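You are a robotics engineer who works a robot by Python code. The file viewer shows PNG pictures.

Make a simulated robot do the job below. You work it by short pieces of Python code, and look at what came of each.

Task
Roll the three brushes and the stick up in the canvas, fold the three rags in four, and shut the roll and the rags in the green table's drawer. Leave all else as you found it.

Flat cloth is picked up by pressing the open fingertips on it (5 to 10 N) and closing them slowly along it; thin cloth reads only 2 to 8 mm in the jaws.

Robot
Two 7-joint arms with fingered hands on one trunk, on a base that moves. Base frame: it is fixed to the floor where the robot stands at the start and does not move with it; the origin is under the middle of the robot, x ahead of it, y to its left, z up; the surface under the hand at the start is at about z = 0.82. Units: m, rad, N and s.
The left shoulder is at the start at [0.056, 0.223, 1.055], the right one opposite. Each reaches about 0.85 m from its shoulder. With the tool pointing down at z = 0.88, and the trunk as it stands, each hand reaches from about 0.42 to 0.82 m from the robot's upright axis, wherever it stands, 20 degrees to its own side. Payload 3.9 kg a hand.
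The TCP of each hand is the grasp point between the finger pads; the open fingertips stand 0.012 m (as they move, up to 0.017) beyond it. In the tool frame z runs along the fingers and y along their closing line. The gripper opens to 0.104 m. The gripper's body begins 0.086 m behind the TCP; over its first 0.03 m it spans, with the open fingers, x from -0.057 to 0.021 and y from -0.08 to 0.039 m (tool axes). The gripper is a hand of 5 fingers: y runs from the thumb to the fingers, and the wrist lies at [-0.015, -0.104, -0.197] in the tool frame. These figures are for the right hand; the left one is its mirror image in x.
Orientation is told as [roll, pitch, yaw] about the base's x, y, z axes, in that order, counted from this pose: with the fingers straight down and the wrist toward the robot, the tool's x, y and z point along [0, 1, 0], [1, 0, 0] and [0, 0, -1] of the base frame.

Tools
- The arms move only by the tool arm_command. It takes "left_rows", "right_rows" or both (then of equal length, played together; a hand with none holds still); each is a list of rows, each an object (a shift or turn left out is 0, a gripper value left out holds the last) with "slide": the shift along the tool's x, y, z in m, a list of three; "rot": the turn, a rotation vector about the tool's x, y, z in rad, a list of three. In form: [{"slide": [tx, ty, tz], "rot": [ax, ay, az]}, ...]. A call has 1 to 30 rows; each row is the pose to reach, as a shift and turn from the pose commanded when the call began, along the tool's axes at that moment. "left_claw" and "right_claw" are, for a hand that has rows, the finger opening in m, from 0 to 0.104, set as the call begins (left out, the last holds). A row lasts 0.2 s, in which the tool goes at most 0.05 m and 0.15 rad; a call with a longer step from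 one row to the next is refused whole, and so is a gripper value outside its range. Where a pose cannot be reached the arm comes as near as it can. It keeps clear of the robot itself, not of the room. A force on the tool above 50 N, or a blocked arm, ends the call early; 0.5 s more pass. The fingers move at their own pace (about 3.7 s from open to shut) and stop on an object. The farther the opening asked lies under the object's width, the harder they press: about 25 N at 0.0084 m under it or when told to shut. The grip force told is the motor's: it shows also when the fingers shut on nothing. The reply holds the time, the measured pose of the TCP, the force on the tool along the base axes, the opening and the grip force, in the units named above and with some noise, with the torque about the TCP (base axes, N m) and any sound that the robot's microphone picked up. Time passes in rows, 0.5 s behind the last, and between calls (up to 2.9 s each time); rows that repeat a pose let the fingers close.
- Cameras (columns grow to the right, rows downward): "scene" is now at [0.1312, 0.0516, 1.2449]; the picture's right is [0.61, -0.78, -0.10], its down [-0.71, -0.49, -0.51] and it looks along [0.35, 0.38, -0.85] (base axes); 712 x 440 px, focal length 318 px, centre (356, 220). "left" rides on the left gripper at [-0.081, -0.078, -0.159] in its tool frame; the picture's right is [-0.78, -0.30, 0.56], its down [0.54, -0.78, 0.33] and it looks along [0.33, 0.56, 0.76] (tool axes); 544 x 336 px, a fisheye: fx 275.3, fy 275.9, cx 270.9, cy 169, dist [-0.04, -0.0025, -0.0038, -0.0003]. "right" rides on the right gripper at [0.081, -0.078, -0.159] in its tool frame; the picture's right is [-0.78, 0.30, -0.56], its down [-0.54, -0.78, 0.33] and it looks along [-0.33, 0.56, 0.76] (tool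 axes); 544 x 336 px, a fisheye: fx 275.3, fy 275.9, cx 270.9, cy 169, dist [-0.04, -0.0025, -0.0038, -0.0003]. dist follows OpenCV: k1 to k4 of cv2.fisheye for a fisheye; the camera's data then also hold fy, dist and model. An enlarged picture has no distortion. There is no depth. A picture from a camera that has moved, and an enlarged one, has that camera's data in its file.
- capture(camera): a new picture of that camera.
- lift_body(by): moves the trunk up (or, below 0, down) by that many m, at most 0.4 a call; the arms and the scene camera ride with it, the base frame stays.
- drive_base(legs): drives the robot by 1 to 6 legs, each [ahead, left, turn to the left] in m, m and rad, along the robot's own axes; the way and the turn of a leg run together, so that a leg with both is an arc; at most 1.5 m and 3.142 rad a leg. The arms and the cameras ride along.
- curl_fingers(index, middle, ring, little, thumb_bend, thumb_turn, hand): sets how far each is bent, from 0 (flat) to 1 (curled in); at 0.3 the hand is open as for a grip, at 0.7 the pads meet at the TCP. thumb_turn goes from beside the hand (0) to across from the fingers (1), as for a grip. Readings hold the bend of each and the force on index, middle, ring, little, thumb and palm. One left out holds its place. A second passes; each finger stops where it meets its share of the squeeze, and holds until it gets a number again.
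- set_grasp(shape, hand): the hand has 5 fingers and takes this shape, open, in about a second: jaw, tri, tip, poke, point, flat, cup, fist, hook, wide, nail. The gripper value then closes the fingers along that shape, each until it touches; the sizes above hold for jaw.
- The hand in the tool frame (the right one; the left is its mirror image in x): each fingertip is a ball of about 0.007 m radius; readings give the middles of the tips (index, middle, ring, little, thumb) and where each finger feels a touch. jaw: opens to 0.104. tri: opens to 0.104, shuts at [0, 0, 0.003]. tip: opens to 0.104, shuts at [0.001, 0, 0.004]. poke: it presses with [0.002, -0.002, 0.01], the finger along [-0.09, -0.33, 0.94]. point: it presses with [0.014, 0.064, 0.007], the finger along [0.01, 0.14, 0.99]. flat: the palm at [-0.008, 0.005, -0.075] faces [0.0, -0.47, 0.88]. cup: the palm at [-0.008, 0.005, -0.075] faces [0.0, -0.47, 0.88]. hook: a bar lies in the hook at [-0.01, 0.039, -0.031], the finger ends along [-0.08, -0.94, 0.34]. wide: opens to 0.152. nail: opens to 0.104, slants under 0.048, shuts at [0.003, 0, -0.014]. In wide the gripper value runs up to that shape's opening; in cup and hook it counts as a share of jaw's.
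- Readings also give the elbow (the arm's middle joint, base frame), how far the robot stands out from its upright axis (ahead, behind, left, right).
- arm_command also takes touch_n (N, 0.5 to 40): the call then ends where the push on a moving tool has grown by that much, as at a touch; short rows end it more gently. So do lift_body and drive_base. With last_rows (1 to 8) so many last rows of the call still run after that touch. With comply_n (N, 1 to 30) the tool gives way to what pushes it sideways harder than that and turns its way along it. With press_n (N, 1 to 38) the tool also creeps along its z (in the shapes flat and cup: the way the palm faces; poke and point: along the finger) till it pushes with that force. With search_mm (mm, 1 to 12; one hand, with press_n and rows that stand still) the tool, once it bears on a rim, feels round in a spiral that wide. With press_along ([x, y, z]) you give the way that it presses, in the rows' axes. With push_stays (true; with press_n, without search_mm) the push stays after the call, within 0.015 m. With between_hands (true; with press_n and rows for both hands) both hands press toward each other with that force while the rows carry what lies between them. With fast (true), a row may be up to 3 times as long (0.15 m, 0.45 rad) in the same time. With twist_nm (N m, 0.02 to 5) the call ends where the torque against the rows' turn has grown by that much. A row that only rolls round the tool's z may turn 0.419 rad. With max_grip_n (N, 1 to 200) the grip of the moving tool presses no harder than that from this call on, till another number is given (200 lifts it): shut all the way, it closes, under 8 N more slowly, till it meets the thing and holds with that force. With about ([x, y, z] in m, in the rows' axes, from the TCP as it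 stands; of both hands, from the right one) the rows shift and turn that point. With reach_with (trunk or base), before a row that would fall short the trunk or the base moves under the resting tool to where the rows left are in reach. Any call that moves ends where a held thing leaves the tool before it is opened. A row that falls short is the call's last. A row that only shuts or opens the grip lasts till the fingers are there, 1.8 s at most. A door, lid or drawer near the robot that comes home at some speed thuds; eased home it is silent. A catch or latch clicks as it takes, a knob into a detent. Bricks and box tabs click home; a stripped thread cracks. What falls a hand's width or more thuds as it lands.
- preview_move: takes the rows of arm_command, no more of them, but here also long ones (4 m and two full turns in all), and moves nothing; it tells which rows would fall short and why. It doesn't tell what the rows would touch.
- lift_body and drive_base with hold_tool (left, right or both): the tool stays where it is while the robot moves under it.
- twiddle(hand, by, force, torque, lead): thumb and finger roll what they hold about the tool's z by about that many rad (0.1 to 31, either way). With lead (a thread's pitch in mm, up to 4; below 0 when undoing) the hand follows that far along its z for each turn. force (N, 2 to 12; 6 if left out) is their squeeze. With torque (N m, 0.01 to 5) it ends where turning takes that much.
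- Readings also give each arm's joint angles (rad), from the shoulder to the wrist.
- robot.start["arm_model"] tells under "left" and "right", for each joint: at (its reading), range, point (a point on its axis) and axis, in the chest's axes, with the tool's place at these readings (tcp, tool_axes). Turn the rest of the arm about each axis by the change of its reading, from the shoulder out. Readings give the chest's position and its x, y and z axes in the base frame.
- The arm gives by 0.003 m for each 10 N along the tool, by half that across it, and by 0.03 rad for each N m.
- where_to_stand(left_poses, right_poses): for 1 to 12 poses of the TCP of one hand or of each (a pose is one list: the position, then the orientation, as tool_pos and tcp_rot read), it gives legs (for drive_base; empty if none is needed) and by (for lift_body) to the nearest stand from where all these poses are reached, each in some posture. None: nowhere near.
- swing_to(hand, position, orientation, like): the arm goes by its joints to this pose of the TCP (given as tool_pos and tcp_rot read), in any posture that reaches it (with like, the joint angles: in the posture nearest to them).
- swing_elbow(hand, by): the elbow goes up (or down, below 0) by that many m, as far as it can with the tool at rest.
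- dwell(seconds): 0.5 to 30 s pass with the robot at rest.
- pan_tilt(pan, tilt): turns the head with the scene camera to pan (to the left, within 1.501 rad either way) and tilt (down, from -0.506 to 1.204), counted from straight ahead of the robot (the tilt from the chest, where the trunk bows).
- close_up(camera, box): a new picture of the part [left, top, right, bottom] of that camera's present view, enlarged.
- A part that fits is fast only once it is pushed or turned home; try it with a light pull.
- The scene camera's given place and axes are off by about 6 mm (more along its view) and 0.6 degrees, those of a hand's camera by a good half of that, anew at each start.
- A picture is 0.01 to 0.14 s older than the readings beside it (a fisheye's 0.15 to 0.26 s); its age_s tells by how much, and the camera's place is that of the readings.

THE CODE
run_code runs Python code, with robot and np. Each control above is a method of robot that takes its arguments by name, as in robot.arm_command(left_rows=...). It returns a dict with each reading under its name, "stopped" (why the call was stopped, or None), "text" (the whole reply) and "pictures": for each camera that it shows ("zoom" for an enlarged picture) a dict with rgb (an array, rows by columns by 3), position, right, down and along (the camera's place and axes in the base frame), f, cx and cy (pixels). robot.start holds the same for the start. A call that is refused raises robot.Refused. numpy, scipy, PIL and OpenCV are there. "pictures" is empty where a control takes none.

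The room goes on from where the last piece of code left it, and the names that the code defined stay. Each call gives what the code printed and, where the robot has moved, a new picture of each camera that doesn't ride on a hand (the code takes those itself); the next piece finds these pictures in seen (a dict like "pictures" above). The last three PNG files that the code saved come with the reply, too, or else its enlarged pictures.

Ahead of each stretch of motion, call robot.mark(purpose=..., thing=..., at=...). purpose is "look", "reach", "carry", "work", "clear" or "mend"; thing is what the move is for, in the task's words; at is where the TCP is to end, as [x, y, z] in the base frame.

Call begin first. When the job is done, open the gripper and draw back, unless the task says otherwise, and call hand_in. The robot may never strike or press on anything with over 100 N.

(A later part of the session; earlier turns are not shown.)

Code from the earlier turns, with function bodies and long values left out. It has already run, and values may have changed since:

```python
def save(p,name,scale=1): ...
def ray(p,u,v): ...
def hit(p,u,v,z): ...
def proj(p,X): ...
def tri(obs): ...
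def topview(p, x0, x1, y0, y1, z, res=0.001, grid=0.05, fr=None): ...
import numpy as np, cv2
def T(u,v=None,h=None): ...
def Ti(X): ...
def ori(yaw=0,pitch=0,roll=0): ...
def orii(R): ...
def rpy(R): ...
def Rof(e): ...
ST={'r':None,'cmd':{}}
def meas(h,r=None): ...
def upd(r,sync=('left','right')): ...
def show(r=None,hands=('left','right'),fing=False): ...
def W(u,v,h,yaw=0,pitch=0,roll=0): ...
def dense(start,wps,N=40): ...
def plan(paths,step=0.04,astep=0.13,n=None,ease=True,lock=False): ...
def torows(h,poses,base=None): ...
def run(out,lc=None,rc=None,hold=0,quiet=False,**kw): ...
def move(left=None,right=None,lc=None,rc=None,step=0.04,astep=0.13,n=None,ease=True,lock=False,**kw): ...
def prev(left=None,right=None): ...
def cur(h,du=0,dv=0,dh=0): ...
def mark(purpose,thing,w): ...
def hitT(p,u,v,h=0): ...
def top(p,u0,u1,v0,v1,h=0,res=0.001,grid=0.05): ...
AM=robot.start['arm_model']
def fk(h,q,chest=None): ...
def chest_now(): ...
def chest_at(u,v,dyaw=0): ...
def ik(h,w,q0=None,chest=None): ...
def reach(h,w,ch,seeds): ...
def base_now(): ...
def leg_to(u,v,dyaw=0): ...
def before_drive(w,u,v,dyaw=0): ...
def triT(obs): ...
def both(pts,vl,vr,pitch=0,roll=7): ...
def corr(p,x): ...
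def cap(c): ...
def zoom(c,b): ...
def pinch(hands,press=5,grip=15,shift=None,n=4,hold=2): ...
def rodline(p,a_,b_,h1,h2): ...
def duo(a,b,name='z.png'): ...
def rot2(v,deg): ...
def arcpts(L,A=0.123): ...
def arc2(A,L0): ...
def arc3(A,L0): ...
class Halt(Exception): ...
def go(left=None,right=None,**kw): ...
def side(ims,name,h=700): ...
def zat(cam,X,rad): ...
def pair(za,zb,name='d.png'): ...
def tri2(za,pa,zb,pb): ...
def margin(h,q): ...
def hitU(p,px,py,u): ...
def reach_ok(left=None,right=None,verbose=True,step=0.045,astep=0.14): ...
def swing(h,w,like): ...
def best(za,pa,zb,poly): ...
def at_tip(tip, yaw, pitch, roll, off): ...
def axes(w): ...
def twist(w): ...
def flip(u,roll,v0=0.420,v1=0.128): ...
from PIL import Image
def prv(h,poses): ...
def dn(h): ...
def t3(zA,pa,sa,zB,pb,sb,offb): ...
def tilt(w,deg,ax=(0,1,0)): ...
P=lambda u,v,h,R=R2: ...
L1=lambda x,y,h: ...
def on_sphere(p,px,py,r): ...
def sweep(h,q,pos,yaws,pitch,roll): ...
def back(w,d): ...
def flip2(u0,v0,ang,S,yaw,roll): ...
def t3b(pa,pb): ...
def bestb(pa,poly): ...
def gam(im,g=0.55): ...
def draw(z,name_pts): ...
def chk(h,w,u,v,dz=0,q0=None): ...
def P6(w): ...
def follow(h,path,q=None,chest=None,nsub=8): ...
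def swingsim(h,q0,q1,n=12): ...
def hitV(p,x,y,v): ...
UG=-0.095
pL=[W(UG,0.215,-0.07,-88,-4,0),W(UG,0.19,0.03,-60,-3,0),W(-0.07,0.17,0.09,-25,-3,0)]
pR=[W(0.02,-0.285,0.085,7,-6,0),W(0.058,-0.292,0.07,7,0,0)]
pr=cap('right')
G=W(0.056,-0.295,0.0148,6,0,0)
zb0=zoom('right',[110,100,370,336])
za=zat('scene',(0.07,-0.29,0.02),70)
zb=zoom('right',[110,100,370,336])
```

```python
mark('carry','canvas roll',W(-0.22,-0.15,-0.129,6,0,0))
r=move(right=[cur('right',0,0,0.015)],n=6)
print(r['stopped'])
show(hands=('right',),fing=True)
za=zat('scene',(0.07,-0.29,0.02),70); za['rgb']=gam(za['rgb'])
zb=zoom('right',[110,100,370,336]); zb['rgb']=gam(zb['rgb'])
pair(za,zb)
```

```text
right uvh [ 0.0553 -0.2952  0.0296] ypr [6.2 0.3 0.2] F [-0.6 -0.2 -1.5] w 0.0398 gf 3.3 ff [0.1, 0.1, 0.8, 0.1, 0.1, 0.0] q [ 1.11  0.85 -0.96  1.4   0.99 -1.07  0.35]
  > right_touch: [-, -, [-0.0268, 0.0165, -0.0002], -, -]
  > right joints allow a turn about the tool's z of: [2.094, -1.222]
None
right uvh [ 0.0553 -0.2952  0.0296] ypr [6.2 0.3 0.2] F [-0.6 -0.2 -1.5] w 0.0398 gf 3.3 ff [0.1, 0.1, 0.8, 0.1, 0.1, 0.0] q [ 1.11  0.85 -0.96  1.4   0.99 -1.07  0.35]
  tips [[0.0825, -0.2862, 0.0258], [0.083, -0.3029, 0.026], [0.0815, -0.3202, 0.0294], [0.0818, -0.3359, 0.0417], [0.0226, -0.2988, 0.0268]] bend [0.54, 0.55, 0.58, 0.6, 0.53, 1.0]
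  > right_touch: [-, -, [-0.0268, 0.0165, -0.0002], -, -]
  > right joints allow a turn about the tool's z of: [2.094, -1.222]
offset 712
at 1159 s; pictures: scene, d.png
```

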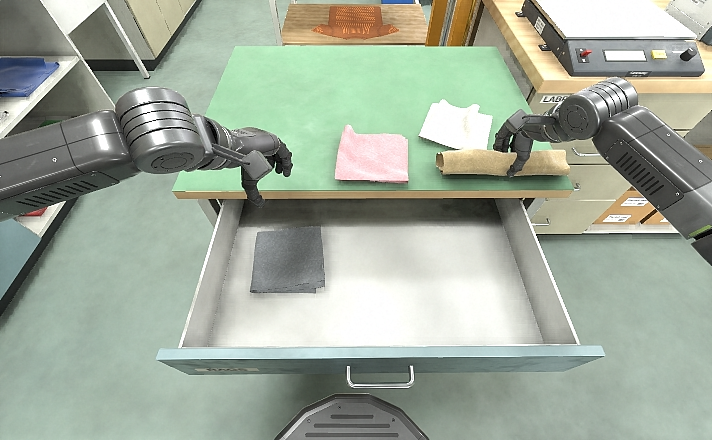

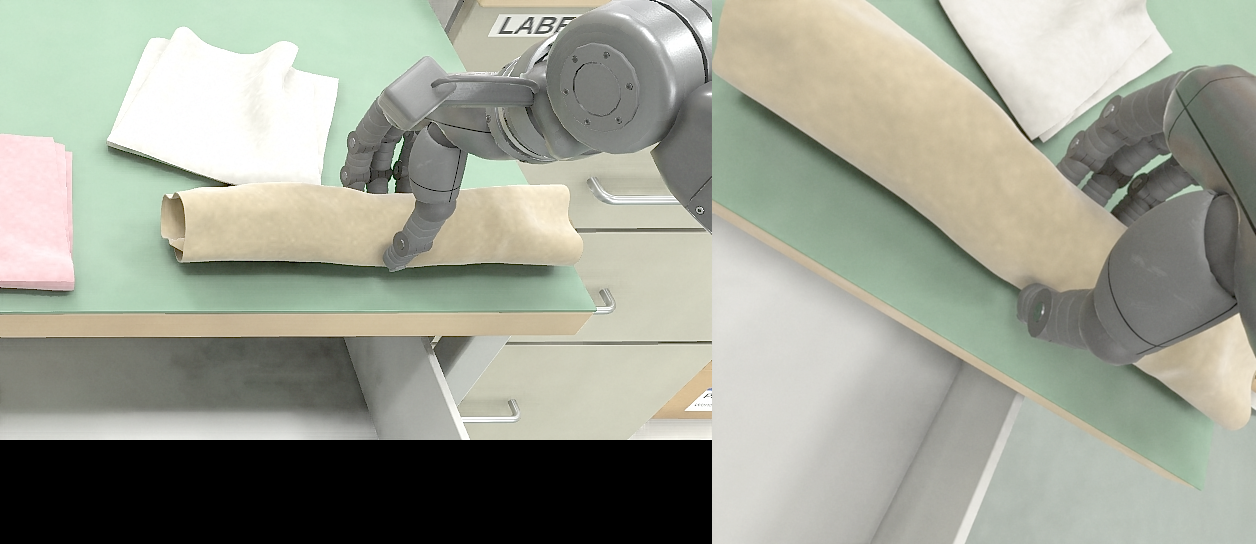

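```python
VR=-0.15
pth=[W(0.02,-0.285,0.046,6,0,0),W(-0.045,-0.245,0.052,6,0,0),W(-0.076,-0.175,0.04,6,0,0),W(-0.078,VR,0.0,6,0,0),W(-0.078,VR,-0.058,6,0,0)]
tuck=[W(-0.12,VR,-0.085,6,0,0),W(-0.175,VR,-0.112,6,0,0),W(-0.222,VR,-0.129,6,0,0)]
print(reach_ok(right=pth+tuck)); follow('right',pth+tuck)
r=go(right=pth,step=0.018)
show(hands=('right',),fing=True)
za=zat('scene',(-0.08,VR,-0.08),80); za['rgb']=gam(za['rgb'])
zb=zoom('right',[40,20,380,336]); zb['rgb']=gam(zb['rgb'])
pair(za,zb)
zl=zat('left',(-0.08,-0.02,-0.08),50); zl['rgb']=gam(zl['rgb']); save(zl,'c.png',1)
```

```text
True
[ 0.02  -0.285  0.046] 0.0 0.88 [ 1.08  0.93 -0.95  1.6   0.96 -1.13  0.47]
[-0.045 -0.245  0.052] 0.0 0.6 [ 1.01  1.02 -0.95  1.91  0.88 -1.22  0.7 ]
[-0.076 -0.175  0.04 ] 0.0 0.46 [ 0.99  0.91 -1.01  2.06  0.73 -1.35  0.9 ]
[-0.078 -0.15   0.   ] 0.0 0.49 [ 0.93  0.84 -1.06  2.02  0.61 -1.32  0.96]
[-0.078 -0.15  -0.058] 0.0 0.57 [ 0.84  0.81 -1.11  1.94  0.49 -1.2   0.98]
[-0.12  -0.15  -0.085] 0.0 0.48 [ 0.73  0.86 -1.14  2.03  0.38 -1.18  1.06]
[-0.175 -0.15  -0.112] 0.0 0.38 [ 0.6   0.91 -1.18  2.14  0.22 -1.18  1.17]
[-0.222 -0.15  -0.129] 0.0 0.3 [ 0.48  0.95 -1.22  2.22  0.07 -1.18  1.26]
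right uvh [-0.0773 -0.1495 -0.0594] ypr [ 5.7  0.  -0.3] F [-0.4 -0.5 -0.9] w 0.0398 gf 3.5 ff [0.1, 0.1, 0.7, 0.0, 0.2, 0.0] q [ 0.84  0.82 -1.12  1.94  0.49 -1.2   0.98]
  > right_touch: [-, -, [-0.0266, 0.0162, -0.0006], -, -]
  > right joints allow a turn about the tool's z of: [2.094, -3.665]
right uvh [-0.0773 -0.1495 -0.0594] ypr [ 5.7  0.  -0.3] F [-0.4 -0.5 -0.9] w 0.0398 gf 3.5 ff [0.1, 0.1, 0.7, 0.0, 0.2, 0.0] q [ 0.84  0.82 -1.12  1.94  0.49 -1.2   0.98]
  tips [[-0.0501, -0.1408, -0.0631], [-0.0497, -0.1575, -0.0627], [-0.0521, -0.175, -0.0605], [-0.0512, -0.1904, -0.0468], [-0.1101, -0.1528, -0.0624]] bend [0.54, 0.55, 0.58, 0.6, 0.53, 1.0]
  > right_touch: [-, -, [-0.0266, 0.0162, -0.0006], -, -]
  > right joints allow a turn about the tool's z of: [2.094, -3.665]
offset 712
at 1165 s; pictures: scene, d.png, c.png
```

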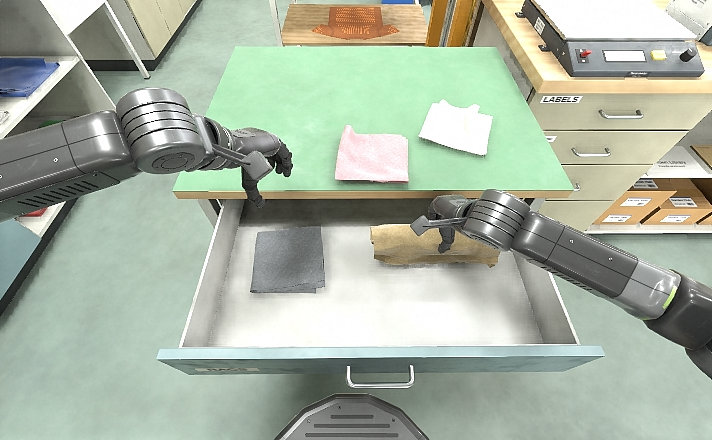

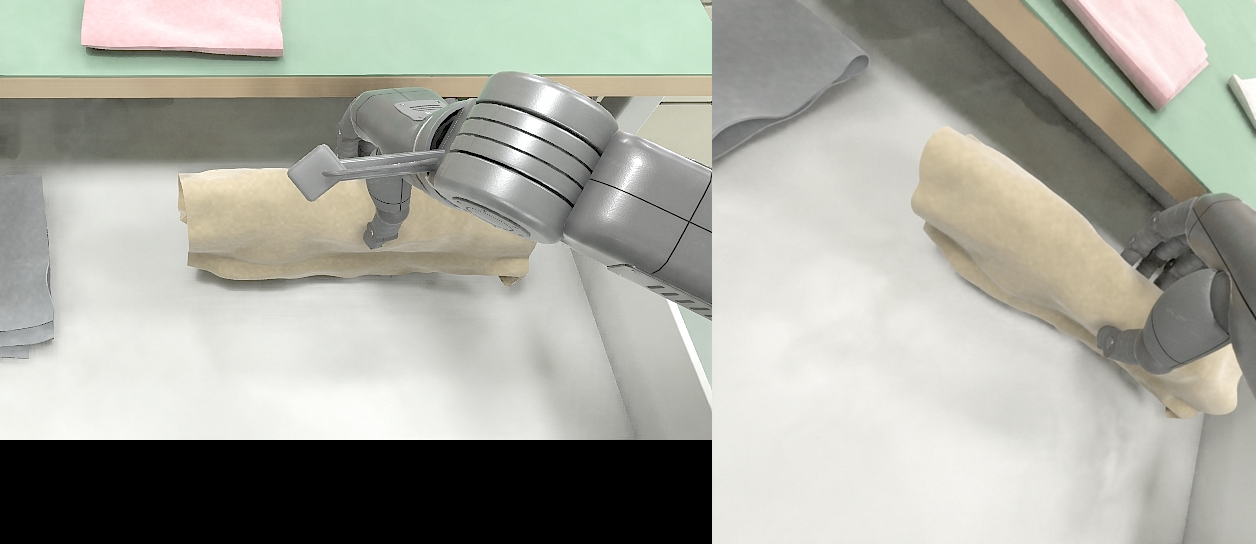

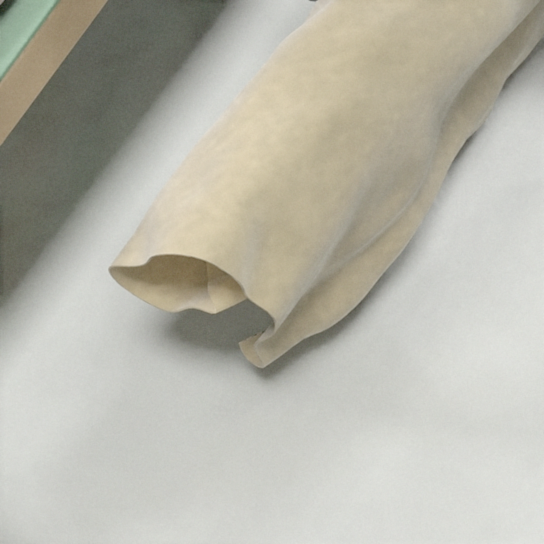

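```python
print(triT([(zl,262,367),(za,190,266)]),triT([(zl,262,367),(zb,211,230)]))
print(triT([(za,509,286),(zb,1170-712,416)]))
print(triT([(zl,330,328),(za,235,279)]))
```

```text
(array([-0.0969, -0.022 , -0.1241]), [0.0002, 0.0002]) (array([-0.101 , -0.0157, -0.1092]), [0.0007, 0.0007])
(array([-0.1178, -0.2759, -0.1177]), [0.0, 0.0])
(array([-0.1004, -0.0586, -0.1448]), [0.003, 0.003])
at 1165 s; pictures: none, as the robot has not moved
```

```python
tuck=[W(-0.10,VR,-0.074,6,0,0),W(-0.14,VR,-0.093,6,0,0),W(-0.185,VR,-0.114,6,0,0),W(-0.222,VR,-0.1285,6,0,0)]
r=go(right=tuck,step=0.012)
show(hands=('right',),fing=True)
za=zat('scene',(-0.21,VR,-0.13),90); za['rgb']=gam(za['rgb'])
zb=zoom('right',[40,20,380,336]); zb['rgb']=gam(zb['rgb'])
pair(za,zb)
zl=zat('left',(-0.21,-0.03,-0.13),45); zl['rgb']=gam(zl['rgb']); save(zl,'c.png',1)
```

```text
right uvh [-0.2218 -0.1502 -0.1282] ypr [ 6.2 -0.1 -0.2] F [-0.4 -0.  -0.9] w 0.0398 gf 3.5 ff [0.1, 0.0, 0.7, 0.0, 0.0, 0.0] q [ 0.48  0.96 -1.22  2.22  0.07 -1.18  1.25]
  > right_touch: [-, -, [-0.0268, 0.0174, 0.0], -, -]
  > right joints allow a turn about the tool's z of: [1.047, -4.712]
right uvh [-0.2218 -0.1502 -0.1282] ypr [ 6.2 -0.1 -0.2] F [-0.4 -0.  -0.9] w 0.0398 gf 3.5 ff [0.1, 0.0, 0.7, 0.0, 0.0, 0.0] q [ 0.48  0.96 -1.22  2.22  0.07 -1.18  1.25]
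  tips [[-0.1946, -0.1412, -0.1319], [-0.1941, -0.158, -0.1315], [-0.1963, -0.1755, -0.1293], [-0.1953, -0.1908, -0.1156], [-0.2545, -0.1538, -0.1313]] bend [0.54, 0.55, 0.58, 0.6, 0.53, 1.0]
  > right_touch: [-, -, [-0.0268, 0.0174, 0.0], -, -]
  > right joints allow a turn about the tool's z of: [1.047, -4.712]
offset 712
at 1168 s; pictures: scene, d.png, c.png
```

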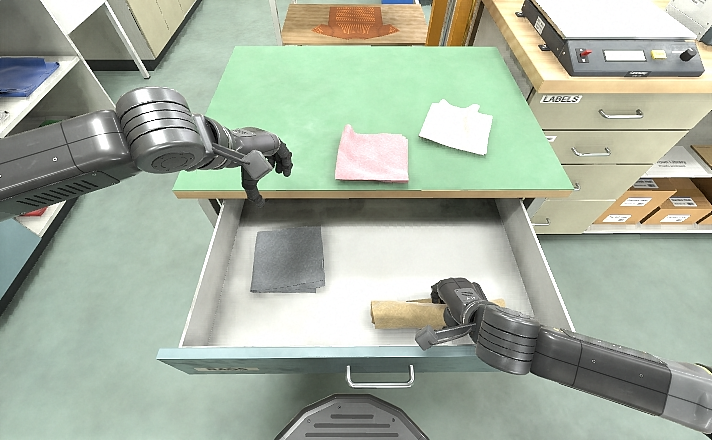

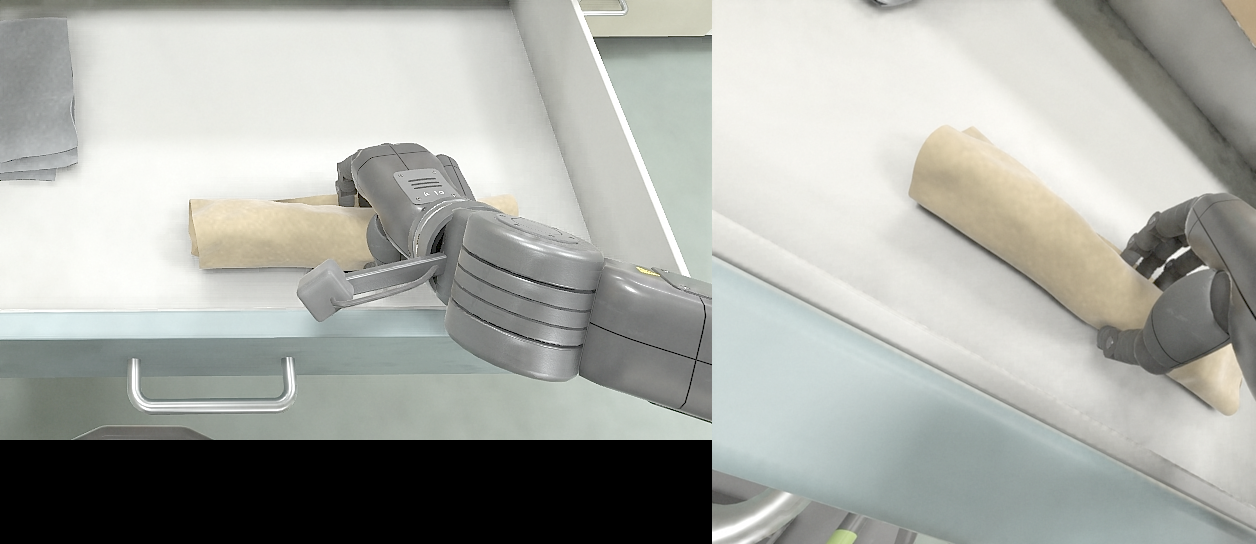

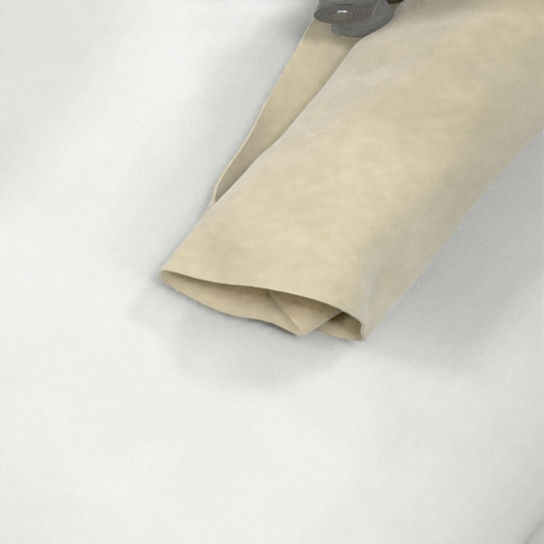

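```python
r=go(right=[cur('right',-0.004,0,-0.003)],n=3)
mark('clear','canvas roll',W(-0.2,-0.16,-0.02,6,-5,0))
r=move(right=[cur('right')],n=5,ease=False,rc=0.06)
r=go(right=[cur('right',0.0,0,0.03),cur('right',0.01,0,0.07)],step=0.02)
show(hands=('right',),fing=True)
za=zat('scene',(-0.21,VR,-0.13),90); za['rgb']=gam(za['rgb'])
zb=zoom('right',[40,20,380,336]); zb['rgb']=gam(zb['rgb'])
pair(za,zb)
zl=zat('left',(-0.21,-0.03,-0.13),45); zl['rgb']=gam(zl['rgb']); save(zl,'c.png',1)
zw=zat('scene',(0.19,-0.23,0),45); save(zw,'b.png',1)
```

```text
right uvh [-0.2256 -0.1505 -0.1307] ypr [ 6.1 -0.1 -0.3] F [-0.6 -0.5 -1.2] w 0.0398 gf 3.4 ff [0.1, 0.1, 0.7, 0.0, 0.0, 0.1] q [ 0.47  0.96 -1.22  2.22  0.06 -1.18  1.26]
  > right_touch: [-, -, [-0.0273, 0.0168, -0.0006], -, -]
  > right joints allow a turn about the tool's z of: [1.047, -1.047]
right uvh [-0.226  -0.1504 -0.1311] ypr [ 6.2  0.  -0.3] F [-0.4 -0.6 -0.2] w 0.0611 gf 0.0 ff [0.0, 0.0, 0.1, 0.0, 0.1, 0.0] q [ 0.47  0.96 -1.22  2.22  0.06 -1.18  1.26]
  > right joints allow a turn about the tool's z of: [1.047, -1.047]
right uvh [-0.2159 -0.1505 -0.0604] ypr [ 6.2 -0.1 -0.3] F [-0.9 -0.6 -0.6] w 0.0611 gf 0.1 ff [0.0, 0.1, 0.0, 0.1, 0.0, 0.0] q [ 0.6   1.01 -1.16  2.37  0.25 -1.32  1.21]
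  > right joints allow a turn about the tool's z of: [0.698, -4.538]
right uvh [-0.2159 -0.1505 -0.0604] ypr [ 6.2 -0.1 -0.3] F [-0.9 -0.6 -0.6] w 0.0611 gf 0.1 ff [0.0, 0.1, 0.0, 0.1, 0.0, 0.0] q [ 0.6   1.01 -1.16  2.37  0.25 -1.32  1.21]
  tips [[-0.1802, -0.1408, -0.0644], [-0.1772, -0.1576, -0.0647], [-0.1756, -0.1745, -0.0612], [-0.1705, -0.1897, -0.0486], [-0.2538, -0.1545, -0.0641]] bend [0.47, 0.47, 0.47, 0.47, 0.46, 1.0]
  > right joints allow a turn about the tool's z of: [0.698, -4.538]
offset 712
at 1173 s; pictures: scene, d.png, c.png, b.png
```

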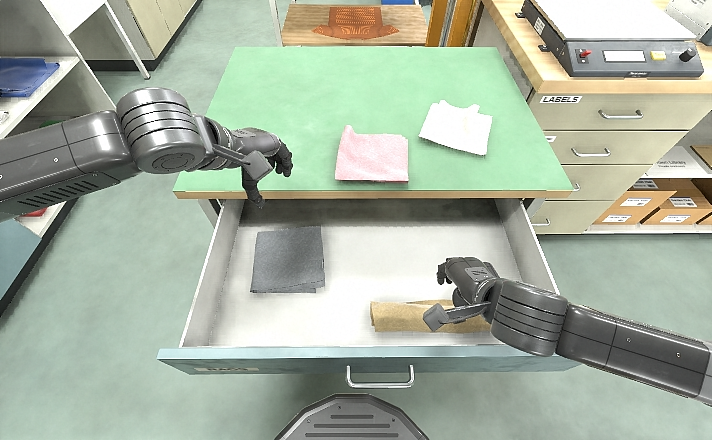

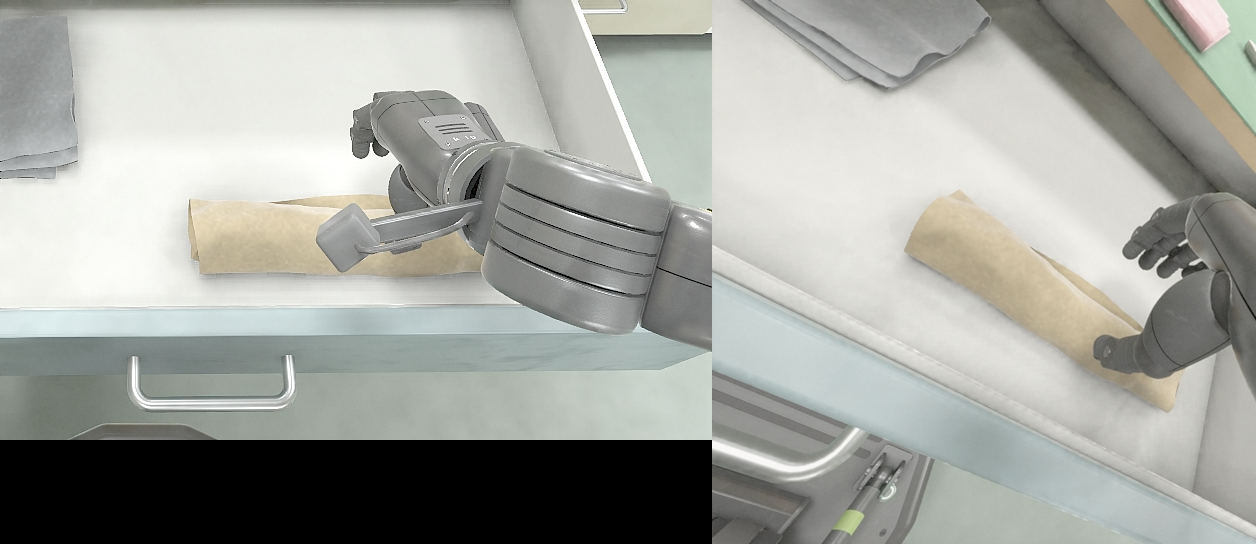

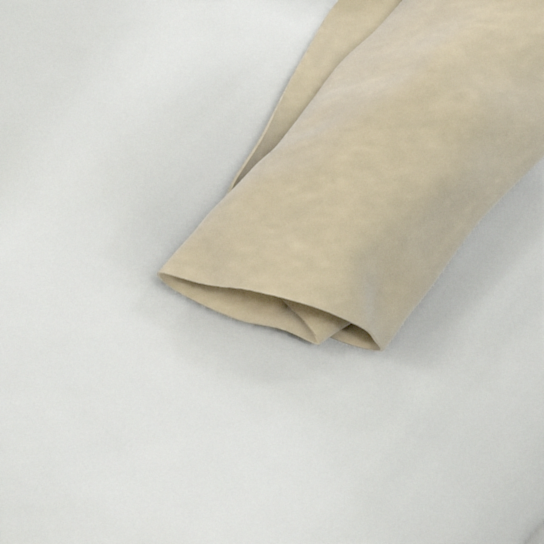

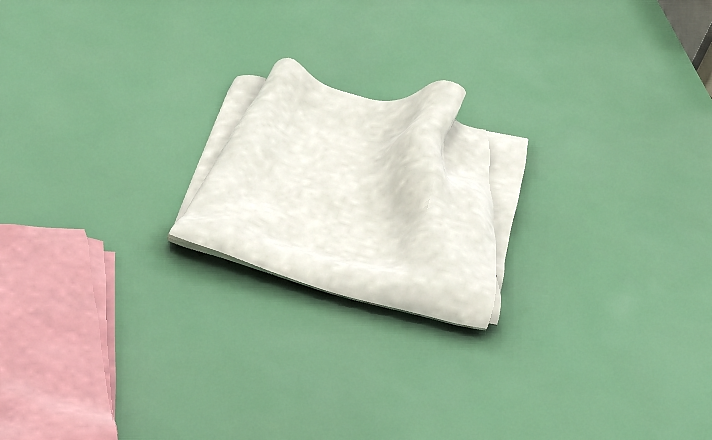

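```python
Image.fromarray(top(zw,0.06,0.36,-0.38,-0.09,0.008,0.0004)).save('b.png')
for (u,v,yw) in [(0.195,-0.208,-24),(0.185,-0.205,-24),(0.175,-0.2,-24)]:
    pth=[W(-0.12,-0.17,0.03,0,-5,0),W(0.05,-0.2,0.07,-15,-5,0),W(u-0.02,v,0.05,yw,-2,0),W(u,v,0.014,yw,0,0)]
    print(u,reach_ok(right=pth))
```

```text
0.195 True
0.185 True
0.175 True
at 1173 s; pictures: scene, b.png
```

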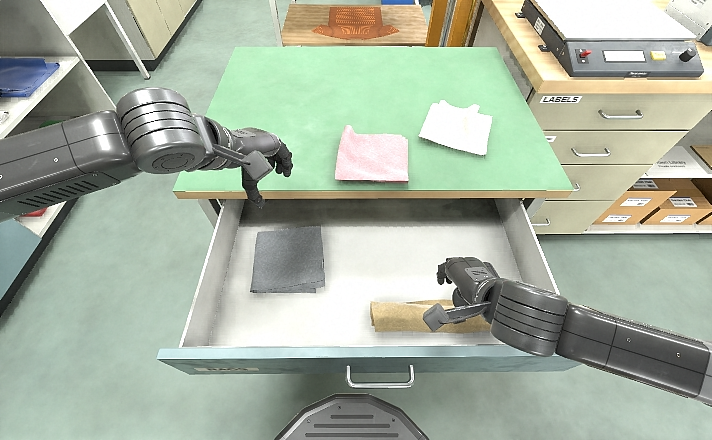

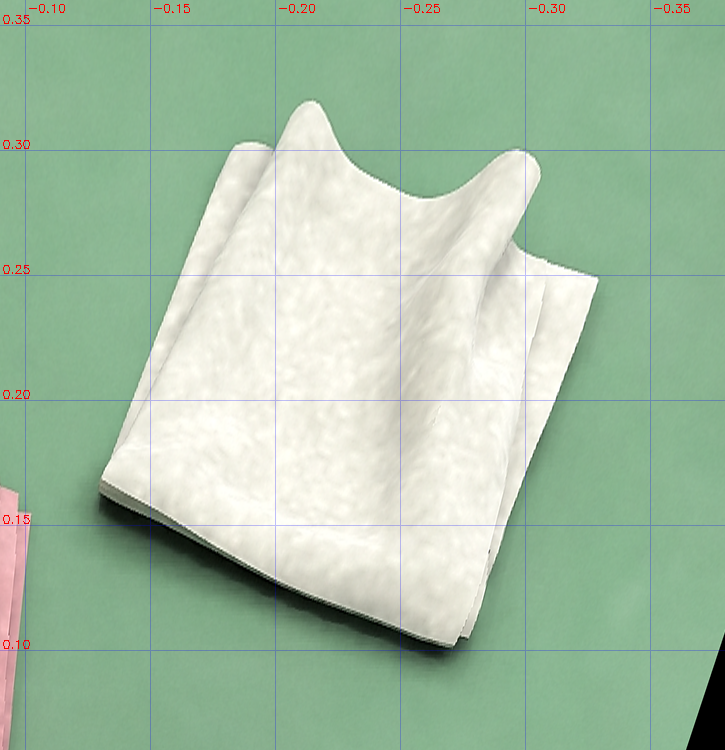

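```python
A=W(0.196,-0.201,0.019,-24,0,0)
pth=[W(-0.16,-0.16,0.01,2,-5,0),W(-0.04,-0.18,0.06,-8,-6,0),W(0.12,-0.2,0.07,-20,-4,0),W(0.19,-0.201,0.05,-24,-1,0),A]
mark('reach','white rag',A)
r=go(right=pth,rc=0.035)
r=move(right=[cur('right')],n=7,ease=False,press_n=4,press_along=dn('right'))
show(hands=('right',),fing=True)
za=zat('scene',(0.19,-0.23,0.02),55)
zb=zoom('right',[110,60,370,336])
pair(za,zb)
```

```text
right uvh [ 0.1958 -0.2018  0.0173] ypr [-23.9   0.1   0.2] F [-0.7 -0.1  0.2] w 0.0338 gf 0.1 ff [0.0, 0.0, 0.1, 0.0, 0.0, 0.0] q [ 1.49 -0.01 -0.98  0.04  0.62 -0.87  0.61]
  > right joints allow a turn about the tool's z of: [0.0, -0.349]
right uvh [ 0.1954 -0.2019  0.0142] ypr [-24.1   0.    0.2] F [0.1 0.4 3.1] w 0.0377 gf 0.9 ff [0.0, 0.0, 0.0, 0.0, 0.1, 0.1] q [ 1.47  0.   -0.98  0.07  0.61 -0.88  0.63]
  > right joints allow a turn about the tool's z of: [0.0, -0.524]
right uvh [ 0.1954 -0.2019  0.0142] ypr [-24.1   0.    0.2] F [0.1 0.4 3.1] w 0.0377 gf 0.9 ff [0.0, 0.0, 0.0, 0.0, 0.1, 0.1] q [ 1.47  0.   -0.98  0.07  0.61 -0.88  0.63]
  tips [[0.2201, -0.2059, 0.011], [0.2141, -0.2218, 0.0102], [0.2074, -0.2389, 0.0129], [0.2023, -0.2509, 0.0264], [0.1725, -0.1921, 0.0125]] bend [0.57, 0.57, 0.56, 0.57, 0.55, 1.0]
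  > right joints allow a turn about the tool's z of: [0.0, -0.524]
offset 712
at 1179 s; pictures: scene, d.png
```

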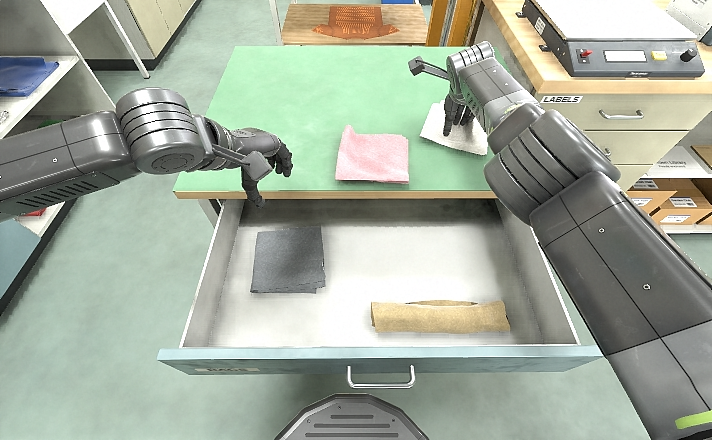

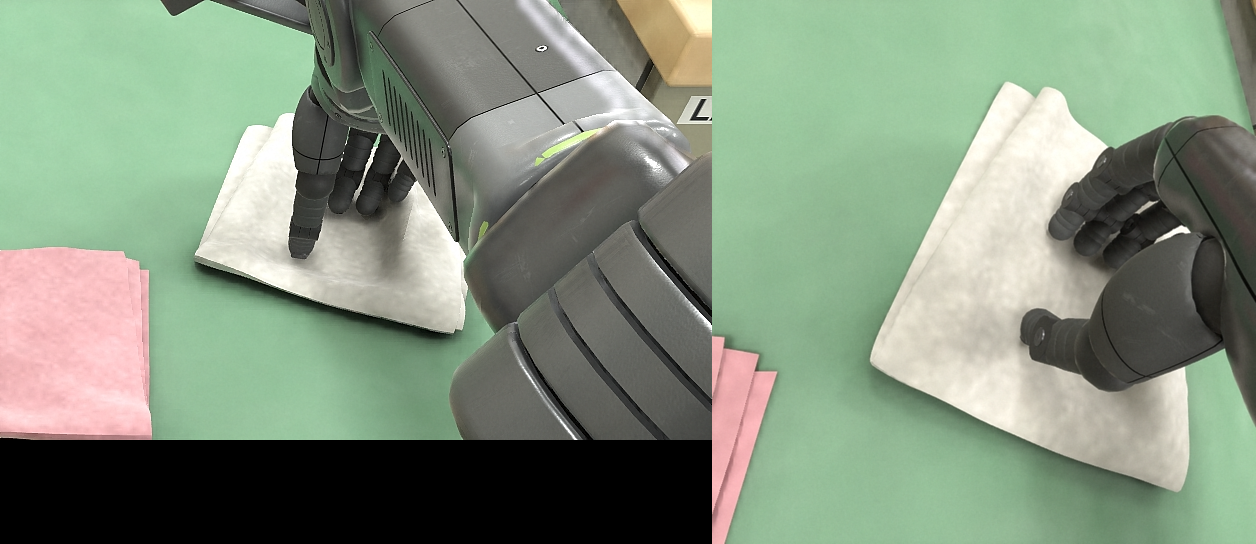

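```python
hc=Ti(ST['cmd']['right'][0])[2]; print(hc)
B=W(0.046,-0.192,hc,2,0,0)
mark('carry','white rag',B)
r=move(right=[W(0.15,-0.2,hc,-15,0,0),B],n=16,press_n=4,press_along=dn('right'))
show(hands=('right',),fing=True)
za=zat('scene',(0.05,-0.21,0.02),60)
zb=zoom('right',[110,60,370,336])
pair(za,zb)
pr=cap('right'); Image.fromarray(top(pr,-0.08,0.2,-0.35,-0.06,0.006,0.0004)).save('b.png')
```

```text
0.013270237890793735
STOPPED: stopped in row 16 (right hand): the arm was blocked; the commanded pose is now the measured one
right uvh [ 0.1569 -0.2003  0.0175] ypr [-13.1   8.1  -2.2] F [-0.4 -0.   3.2] w 0.033 gf 0.0 ff [0.0, 0.1, 0.0, 0.0, 0.1, 0.0] q [ 1.43  0.01 -0.9   0.02  0.72 -0.92  0.3 ]
  > right joints allow a turn about the tool's z of: [0.0, -0.175]
  > stops so far: 1
  > stopped in row 16 (right hand): the arm was blocked; the commanded pose is now the measured one
STOPPED: stopped in row 16 (right hand): the arm was blocked; the commanded pose is now the measured one
right uvh [ 0.1569 -0.2003  0.0175] ypr [-13.1   8.1  -2.2] F [-0.4 -0.   3.2] w 0.033 gf 0.0 ff [0.0, 0.1, 0.0, 0.0, 0.1, 0.0] q [ 1.43  0.01 -0.9   0.02  0.72 -0.92  0.3 ]
  tips [[0.1802, -0.1999, 0.0101], [0.1765, -0.2167, 0.0104], [0.1742, -0.2328, 0.0145], [0.1748, -0.247, 0.0276], [0.1322, -0.1949, 0.0181]] bend [0.58, 0.57, 0.56, 0.56, 0.57, 1.0]
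  > right joints allow a turn about the tool's z of: [0.0, -0.175]
  > stops so far: 1
  > stopped in row 16 (right hand): the arm was blocked; the commanded pose is now the measured one
offset 712
at 1183 s; pictures: scene, d.png, b.png
```

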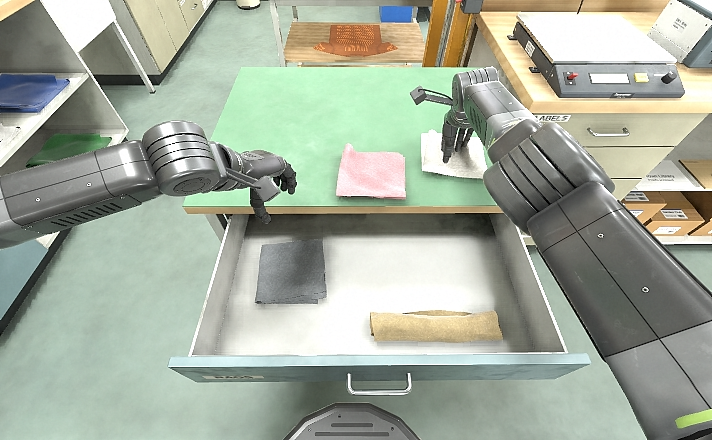

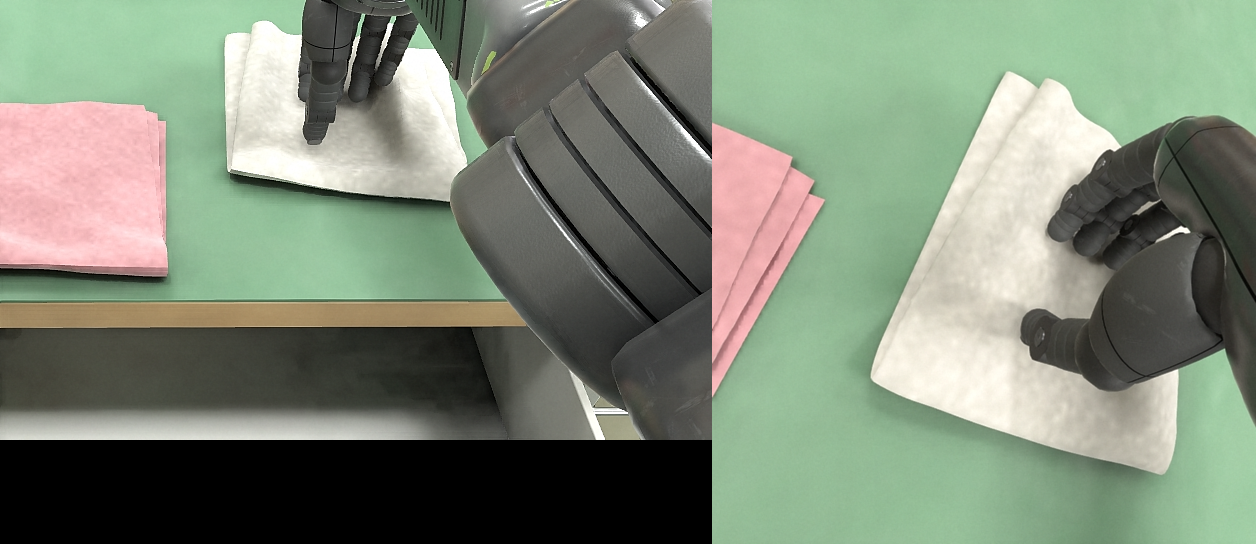

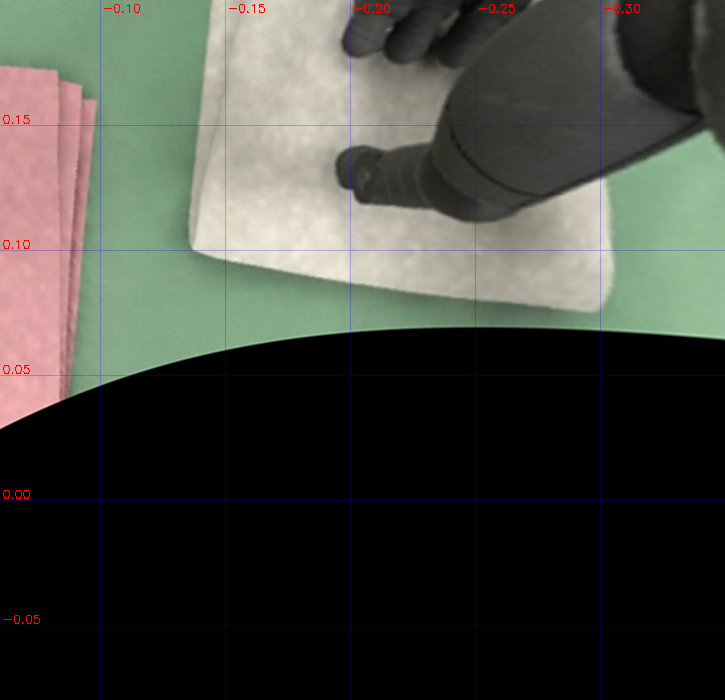

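```python
print(ST['r']['text'])
show()
q0=np.array(ST['r']['right_joint angles'])
for q4 in (0.02,0.1,0.2,0.3,0.4,0.6,0.8):
    q=q0.copy(); q[3]=q4; f=fk('right',q)
    wr=f[0]+f[1]@np.array([-0.015,-0.104,-0.197]); c=chest_now(); sh=c[0]+c[1]@np.array(AM['right']['point'][1])
    print(q4,round(np.linalg.norm(wr-sh),4))
```

```text
time_s: 1183.1
left_tool_pos: [0.2484, 0.5126, 0.9103]
left_tcp_rot: [-0.005, -0.056, -0.3]
left_ft_force: [-0.8, 0.7, 0.4]
left_wrist_torque: [-0.06, -0.08, -0.03]
left_grip_width: 0.0593
left_finger_force: 0.0
left_shape: jaw
left_bend: [0.47, 0.47, 0.47, 0.47, 0.48, 1.0]
left_finger forces: [0.0, 0.0, 0.0, 0.0, 0.0, 0.0]
left_fingertips: [[-0.0058, 0.037, 0.0035], [0.0111, 0.0363, 0.0032], [0.0275, 0.0374, 0.0], [0.0425, 0.0394, -0.0123], [0.0004, -0.038, 0.0028]]
left_joint angles: [1.319, 0.881, -1.408, 2.004, 0.892, -1.052, 0.798]
left_elbow: [-0.046, 0.8, 1.102]
right_tool_pos: [0.5243, 0.1758, 0.8375]
right_tcp_rot: [-0.038, 0.141, -0.091]
right_ft_force: [-0.4, -0.1, 3.2]
right_wrist_torque: [0.13, -0.17, 0.04]
right_grip_width: 0.033
right_finger_force: 0.0
right_shape: jaw
right_bend: [0.58, 0.57, 0.56, 0.56, 0.57, 1.0]
right_finger forces: [0.0, 0.1, 0.0, 0.0, 0.1, 0.0]
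right_fingertips: [[0.0058, 0.0234, 0.0039], [-0.0114, 0.0236, 0.0043], [-0.0277, 0.0244, 0.0006], [-0.0419, 0.0263, -0.0124], [-0.0002, -0.0251, 0.003]]
right_joint angles: [1.428, 0.007, -0.899, 0.023, 0.717, -0.915, 0.295]
right_elbow: [0.152, 0.147, 1.115]
right joints allow a turn about the tool's z of: [0.0, -0.175]
trunk travel left (down, up): [-0.281, 0.111]
robot x, y, heading: [-0.2238, 0.3073, 0.129]
stands out: [0.78, 0.38, 0.53, 0.3]
chest position: [-0.2347, 0.3079, 1.1657]
chest axes: [[0.9901, 0.1322, -0.0479], [-0.1324, 0.9912, -0.0007], [0.0474, 0.0071, 0.9989]]
head pan, tilt: [0.0, 0.85]
stops so far: 1
stopped in row 16 (right hand): the arm was blocked; the commanded pose is now the measured one
STOPPED: stopped in row 16 (right hand): the arm was blocked; the commanded pose is now the measured one
left uvh [-0.0704  0.171   0.0903] ypr [-25.   -3.2  -0.3] F [-0.7  0.8  0.4] w 0.0593 gf 0.0 ff [0.0, 0.0, 0.0, 0.0, 0.0, 0.0] q [ 1.32  0.88 -1.41  2.    0.89 -1.05  0.8 ]
right uvh [ 0.1569 -0.2003  0.0175] ypr [-13.1   8.1  -2.2] F [-0.4 -0.   3.2] w 0.033 gf 0.0 ff [0.0, 0.1, 0.0, 0.0, 0.1, 0.0] q [ 1.43  0.01 -0.9   0.02  0.72 -0.92  0.3 ]
  > right joints allow a turn about the tool's z of: [0.0, -0.175]
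  > stops so far: 1
  > stopped in row 16 (right hand): the arm was blocked; the commanded pose is now the measured one
0.02 0.6309
0.1 0.6317
0.2 0.6314
0.3 0.6294
0.4 0.6259
0.6 0.6143
0.8 0.5965
at 1183 s; pictures: none, as the robot has not moved
```

```python
wp=W(0.146,-0.204,0.04,-9,0,0)
q1,e=ik('right',wp,np.array([1.25,0.35,-0.95,0.85,0.8,-0.95,0.4])); print(np.round(q1,2),e)
tipsT=np.array(ST['r']['right_fingertips'])
for t in np.linspace(0,1,11):
    f=fk('right',q0+t*(q1-q0)); P_=np.array([Ti(f[0]+f[1]@x) for x in tipsT])
    print(round(t,1),np.round(Ti(f[0]),4),np.round(P_[:,2].min(),4))
```

```text
[ 1.22  0.37 -1.    0.86  0.67 -1.07  0.6 ] 1.2749891050549923e-05
0.0 [ 0.1566 -0.2019  0.0191] 0.0118
0.1 [ 0.1619 -0.2037  0.0227] 0.0158
0.2 [ 0.1658 -0.2053  0.026 ] 0.0195
0.3 [ 0.1683 -0.2065  0.0291] 0.0229
0.4 [ 0.1694 -0.2074  0.0318] 0.0259
0.5 [ 0.169  -0.2079  0.0342] 0.0286
0.6 [ 0.1672 -0.208   0.0362] 0.0309
0.7 [ 0.164  -0.2077  0.0378] 0.0328
0.8 [ 0.1594 -0.2069  0.039 ] 0.0342
0.9 [ 0.1534 -0.2057  0.0397] 0.0352
1.0 [ 0.146 -0.204  0.04 ] 0.0357
at 1183 s; pictures: none, as the robot has not moved
```

```python
mark('mend','white rag',W(0.147,-0.205,0.015,-9,0,0))
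r=swing('right',wp,q1)
r=go(right=[W(0.147,-0.205,0.018,-9,0,0)],n=3)
r=move(right=[cur('right')],n=6,ease=False,press_n=4,press_along=dn('right'))
if not r['stopped'] and ST['r']['right_joint angles'][3]>0.5:
    hc=Ti(ST['cmd']['right'][0])[2]; print(hc)
    B=W(0.043,-0.198,hc,0,0,0)
    mark('carry','white rag',B)
    r=move(right=[B],n=11,press_n=4,press_along=dn('right'))
show(hands=('right',),fing=True)
za=zat('scene',(0.05,-0.21,0.02),60)
zb=zoom('right',[110,60,370,336])
pair(za,zb)
pr=cap('right'); Image.fromarray(top(pr,-0.08,0.2,-0.35,-0.06,0.006,0.0004)).save('b.png')
```

```text
right uvh [ 0.1464 -0.2035  0.0408] ypr [-8.9  0.  -0.2] F [-0.1 -0.4 -0.4] w 0.0341 gf 0.0 ff [0.1, 0.1, 0.1, 0.1, 0.1, 0.0] q [ 1.2   0.36 -0.95  0.86  0.63 -1.09  0.58]
  > stops so far: 1
right uvh [ 0.1466 -0.2049  0.0177] ypr [-9.1  0.   0.4] F [-0.3 -0.5  0.1] w 0.0341 gf 0.1 ff [0.0, 0.0, 0.1, 0.0, 0.0, 0.0] q [ 1.17  0.35 -0.94  0.83  0.63 -1.03  0.58]
  > right joints allow a turn about the tool's z of: [0.698, -0.698]
  > stops so far: 1
right uvh [ 0.1475 -0.2045  0.0142] ypr [-9.1 -0.1  0.4] F [-0.6 -1.4  3.5] w 0.0367 gf 0.0 ff [0.1, 0.0, 0.0, 0.1, 0.1, 0.1] q [ 1.17  0.34 -0.94  0.81  0.62 -1.02  0.58]
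  > right joints allow a turn about the tool's z of: [0.698, -0.698]
  > stops so far: 1
0.013148333888765129
right uvh [ 0.0429 -0.1987  0.0146] ypr [-0.1  0.1  0. ] F [ 1.  -0.8  3.8] w 0.0335 gf 0.1 ff [0.0, 0.0, 0.1, 0.0, 0.0, 0.0] q [ 0.95  0.63 -0.92  1.46  0.64 -1.17  0.66]
  > right joints allow a turn about the tool's z of: [1.92, -1.571]
  > stops so far: 1
right uvh [ 0.0429 -0.1987  0.0146] ypr [-0.1  0.1  0. ] F [ 1.  -0.8  3.8] w 0.0335 gf 0.1 ff [0.0, 0.0, 0.1, 0.0, 0.0, 0.0] q [ 0.95  0.63 -0.92  1.46  0.64 -1.17  0.66]
  tips [[0.0669, -0.192, 0.0106], [0.0668, -0.209, 0.0113], [0.0672, -0.2264, 0.014], [0.0691, -0.2406, 0.0269], [0.0176, -0.1987, 0.0118]] bend [0.57, 0.57, 0.56, 0.56, 0.57, 1.0]
  > right joints allow a turn about the tool's z of: [1.92, -1.571]
  > stops so far: 1
offset 712
at 1190 s; pictures: scene, d.png, b.png
```

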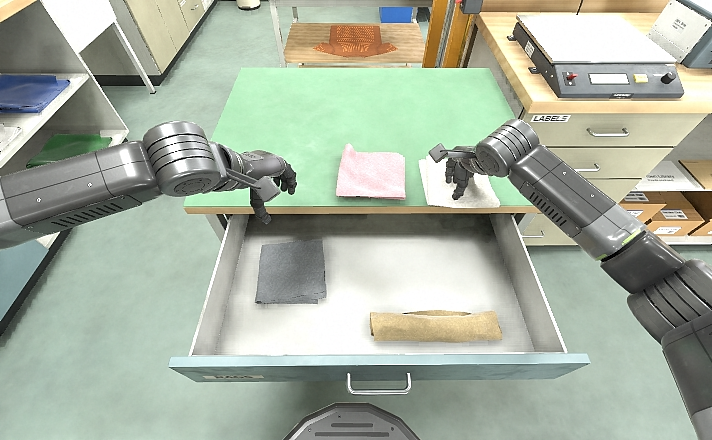

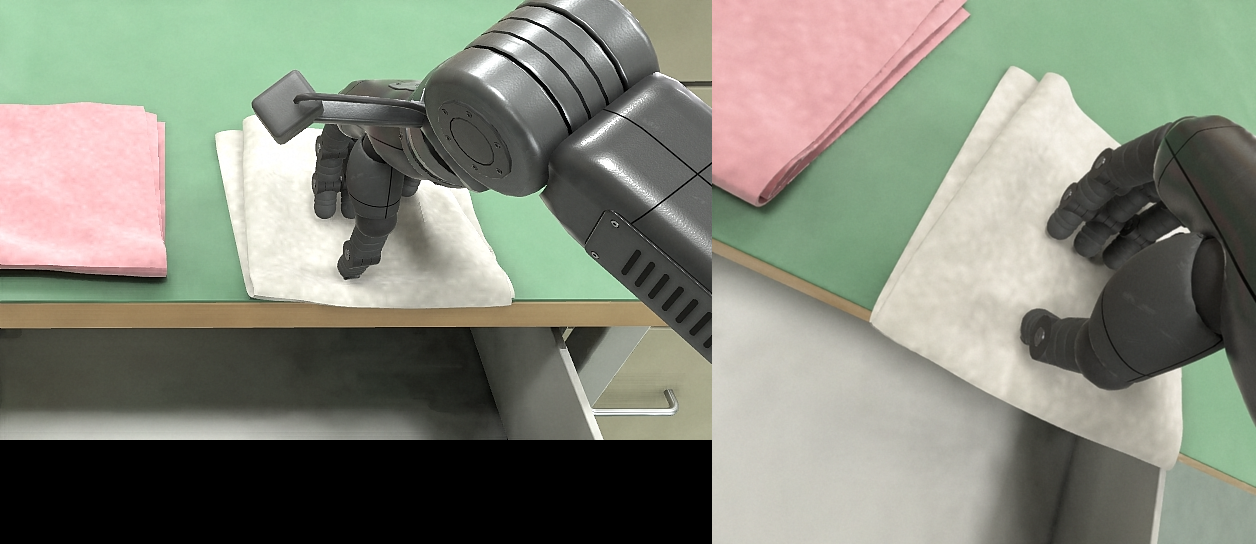

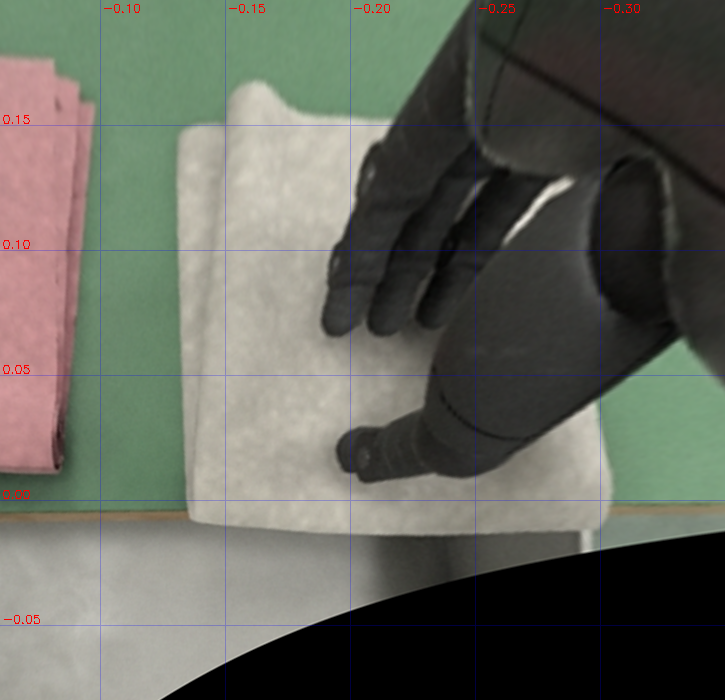

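```python
print(hitT(zb,730-712,247,0),hitT(zb,860-712,311,0),hitT(zb,1230-712,476,0))
r=move(right=[cur('right',-0.011,0,0)],n=3,ease=False,press_n=4,press_along=dn('right'))
VW=-0.2165; CW=(0,-46,0)
path=[cur('right',-0.002,0,0.020),W(-0.005,VW+0.008,0.045,0,-18,0),W(-0.030,VW,0.030,0,-38,0),W(-0.029,VW,0.003,*CW)]
mark('reach','white rag',W(-0.008,VW,0.0125,*CW))
r=go(right=path[:1],n=2)
r=go(right=path[1:],step=0.025,rc=0.047)
show(hands=('right',),fing=True)
za=zat('scene',(0.03,-0.21,0.0),55)
zb=zoom('right',[140,90,350,290]); zb['rgb']=gam(zb['rgb'])
pair(za,zb)
```

```text
[-0.004  -0.0844  0.    ] [-0.0048 -0.1323  0.    ] [-0.0006 -0.3542  0.    ]
right uvh [ 0.0319 -0.1984  0.0142] ypr [-0.1  0.1  0. ] F [ 1.  -0.1  4.2] w 0.0367 gf 0.1 ff [0.1, 0.0, 0.1, 0.0, 0.1, 0.0] q [ 0.92  0.66 -0.91  1.51  0.63 -1.19  0.69]
  > right joints allow a turn about the tool's z of: [2.094, -1.745]
  > stops so far: 1
right uvh [ 0.0283 -0.1987  0.0315] ypr [-0.1  0.4 -0.1] F [-0.3 -0.7 -0.4] w 0.0348 gf 0.2 ff [0.0, 0.0, 0.0, 0.1, 0.1, 0.1] q [ 0.94  0.67 -0.9   1.55  0.65 -1.24  0.69]
  > right joints allow a turn about the tool's z of: [2.094, -1.745]
  > stops so far: 1
right uvh [-0.0286 -0.217   0.0029] ypr [ -0.2 -46.2   0.1] F [-0.6 -0.6  0.1] w 0.045 gf 0.1 ff [0.0, 0.1, 0.0, 0.0, 0.0, 0.0] q [ 0.2   0.76 -0.66  1.86 -0.79 -0.66  1.55]
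  > right joints allow a turn about the tool's z of: [2.094, -5.236]
  > stops so far: 1
right uvh [-0.0286 -0.217   0.0029] ypr [ -0.2 -46.2   0.1] F [-0.6 -0.6  0.1] w 0.045 gf 0.1 ff [0.0, 0.1, 0.0, 0.0, 0.0, 0.0] q [ 0.2   0.76 -0.66  1.86 -0.79 -0.66  1.55]
  tips [[-0.0039, -0.2111, 0.0229], [-0.0048, -0.2285, 0.0219], [-0.0062, -0.2446, 0.0243], [-0.0141, -0.2591, 0.0349], [-0.0482, -0.2172, -0.0221]] bend [0.51, 0.52, 0.52, 0.52, 0.53, 1.0]
  > right joints allow a turn about the tool's z of: [2.094, -5.236]
  > stops so far: 1
offset 712
at 1194 s; pictures: scene, d.png
```

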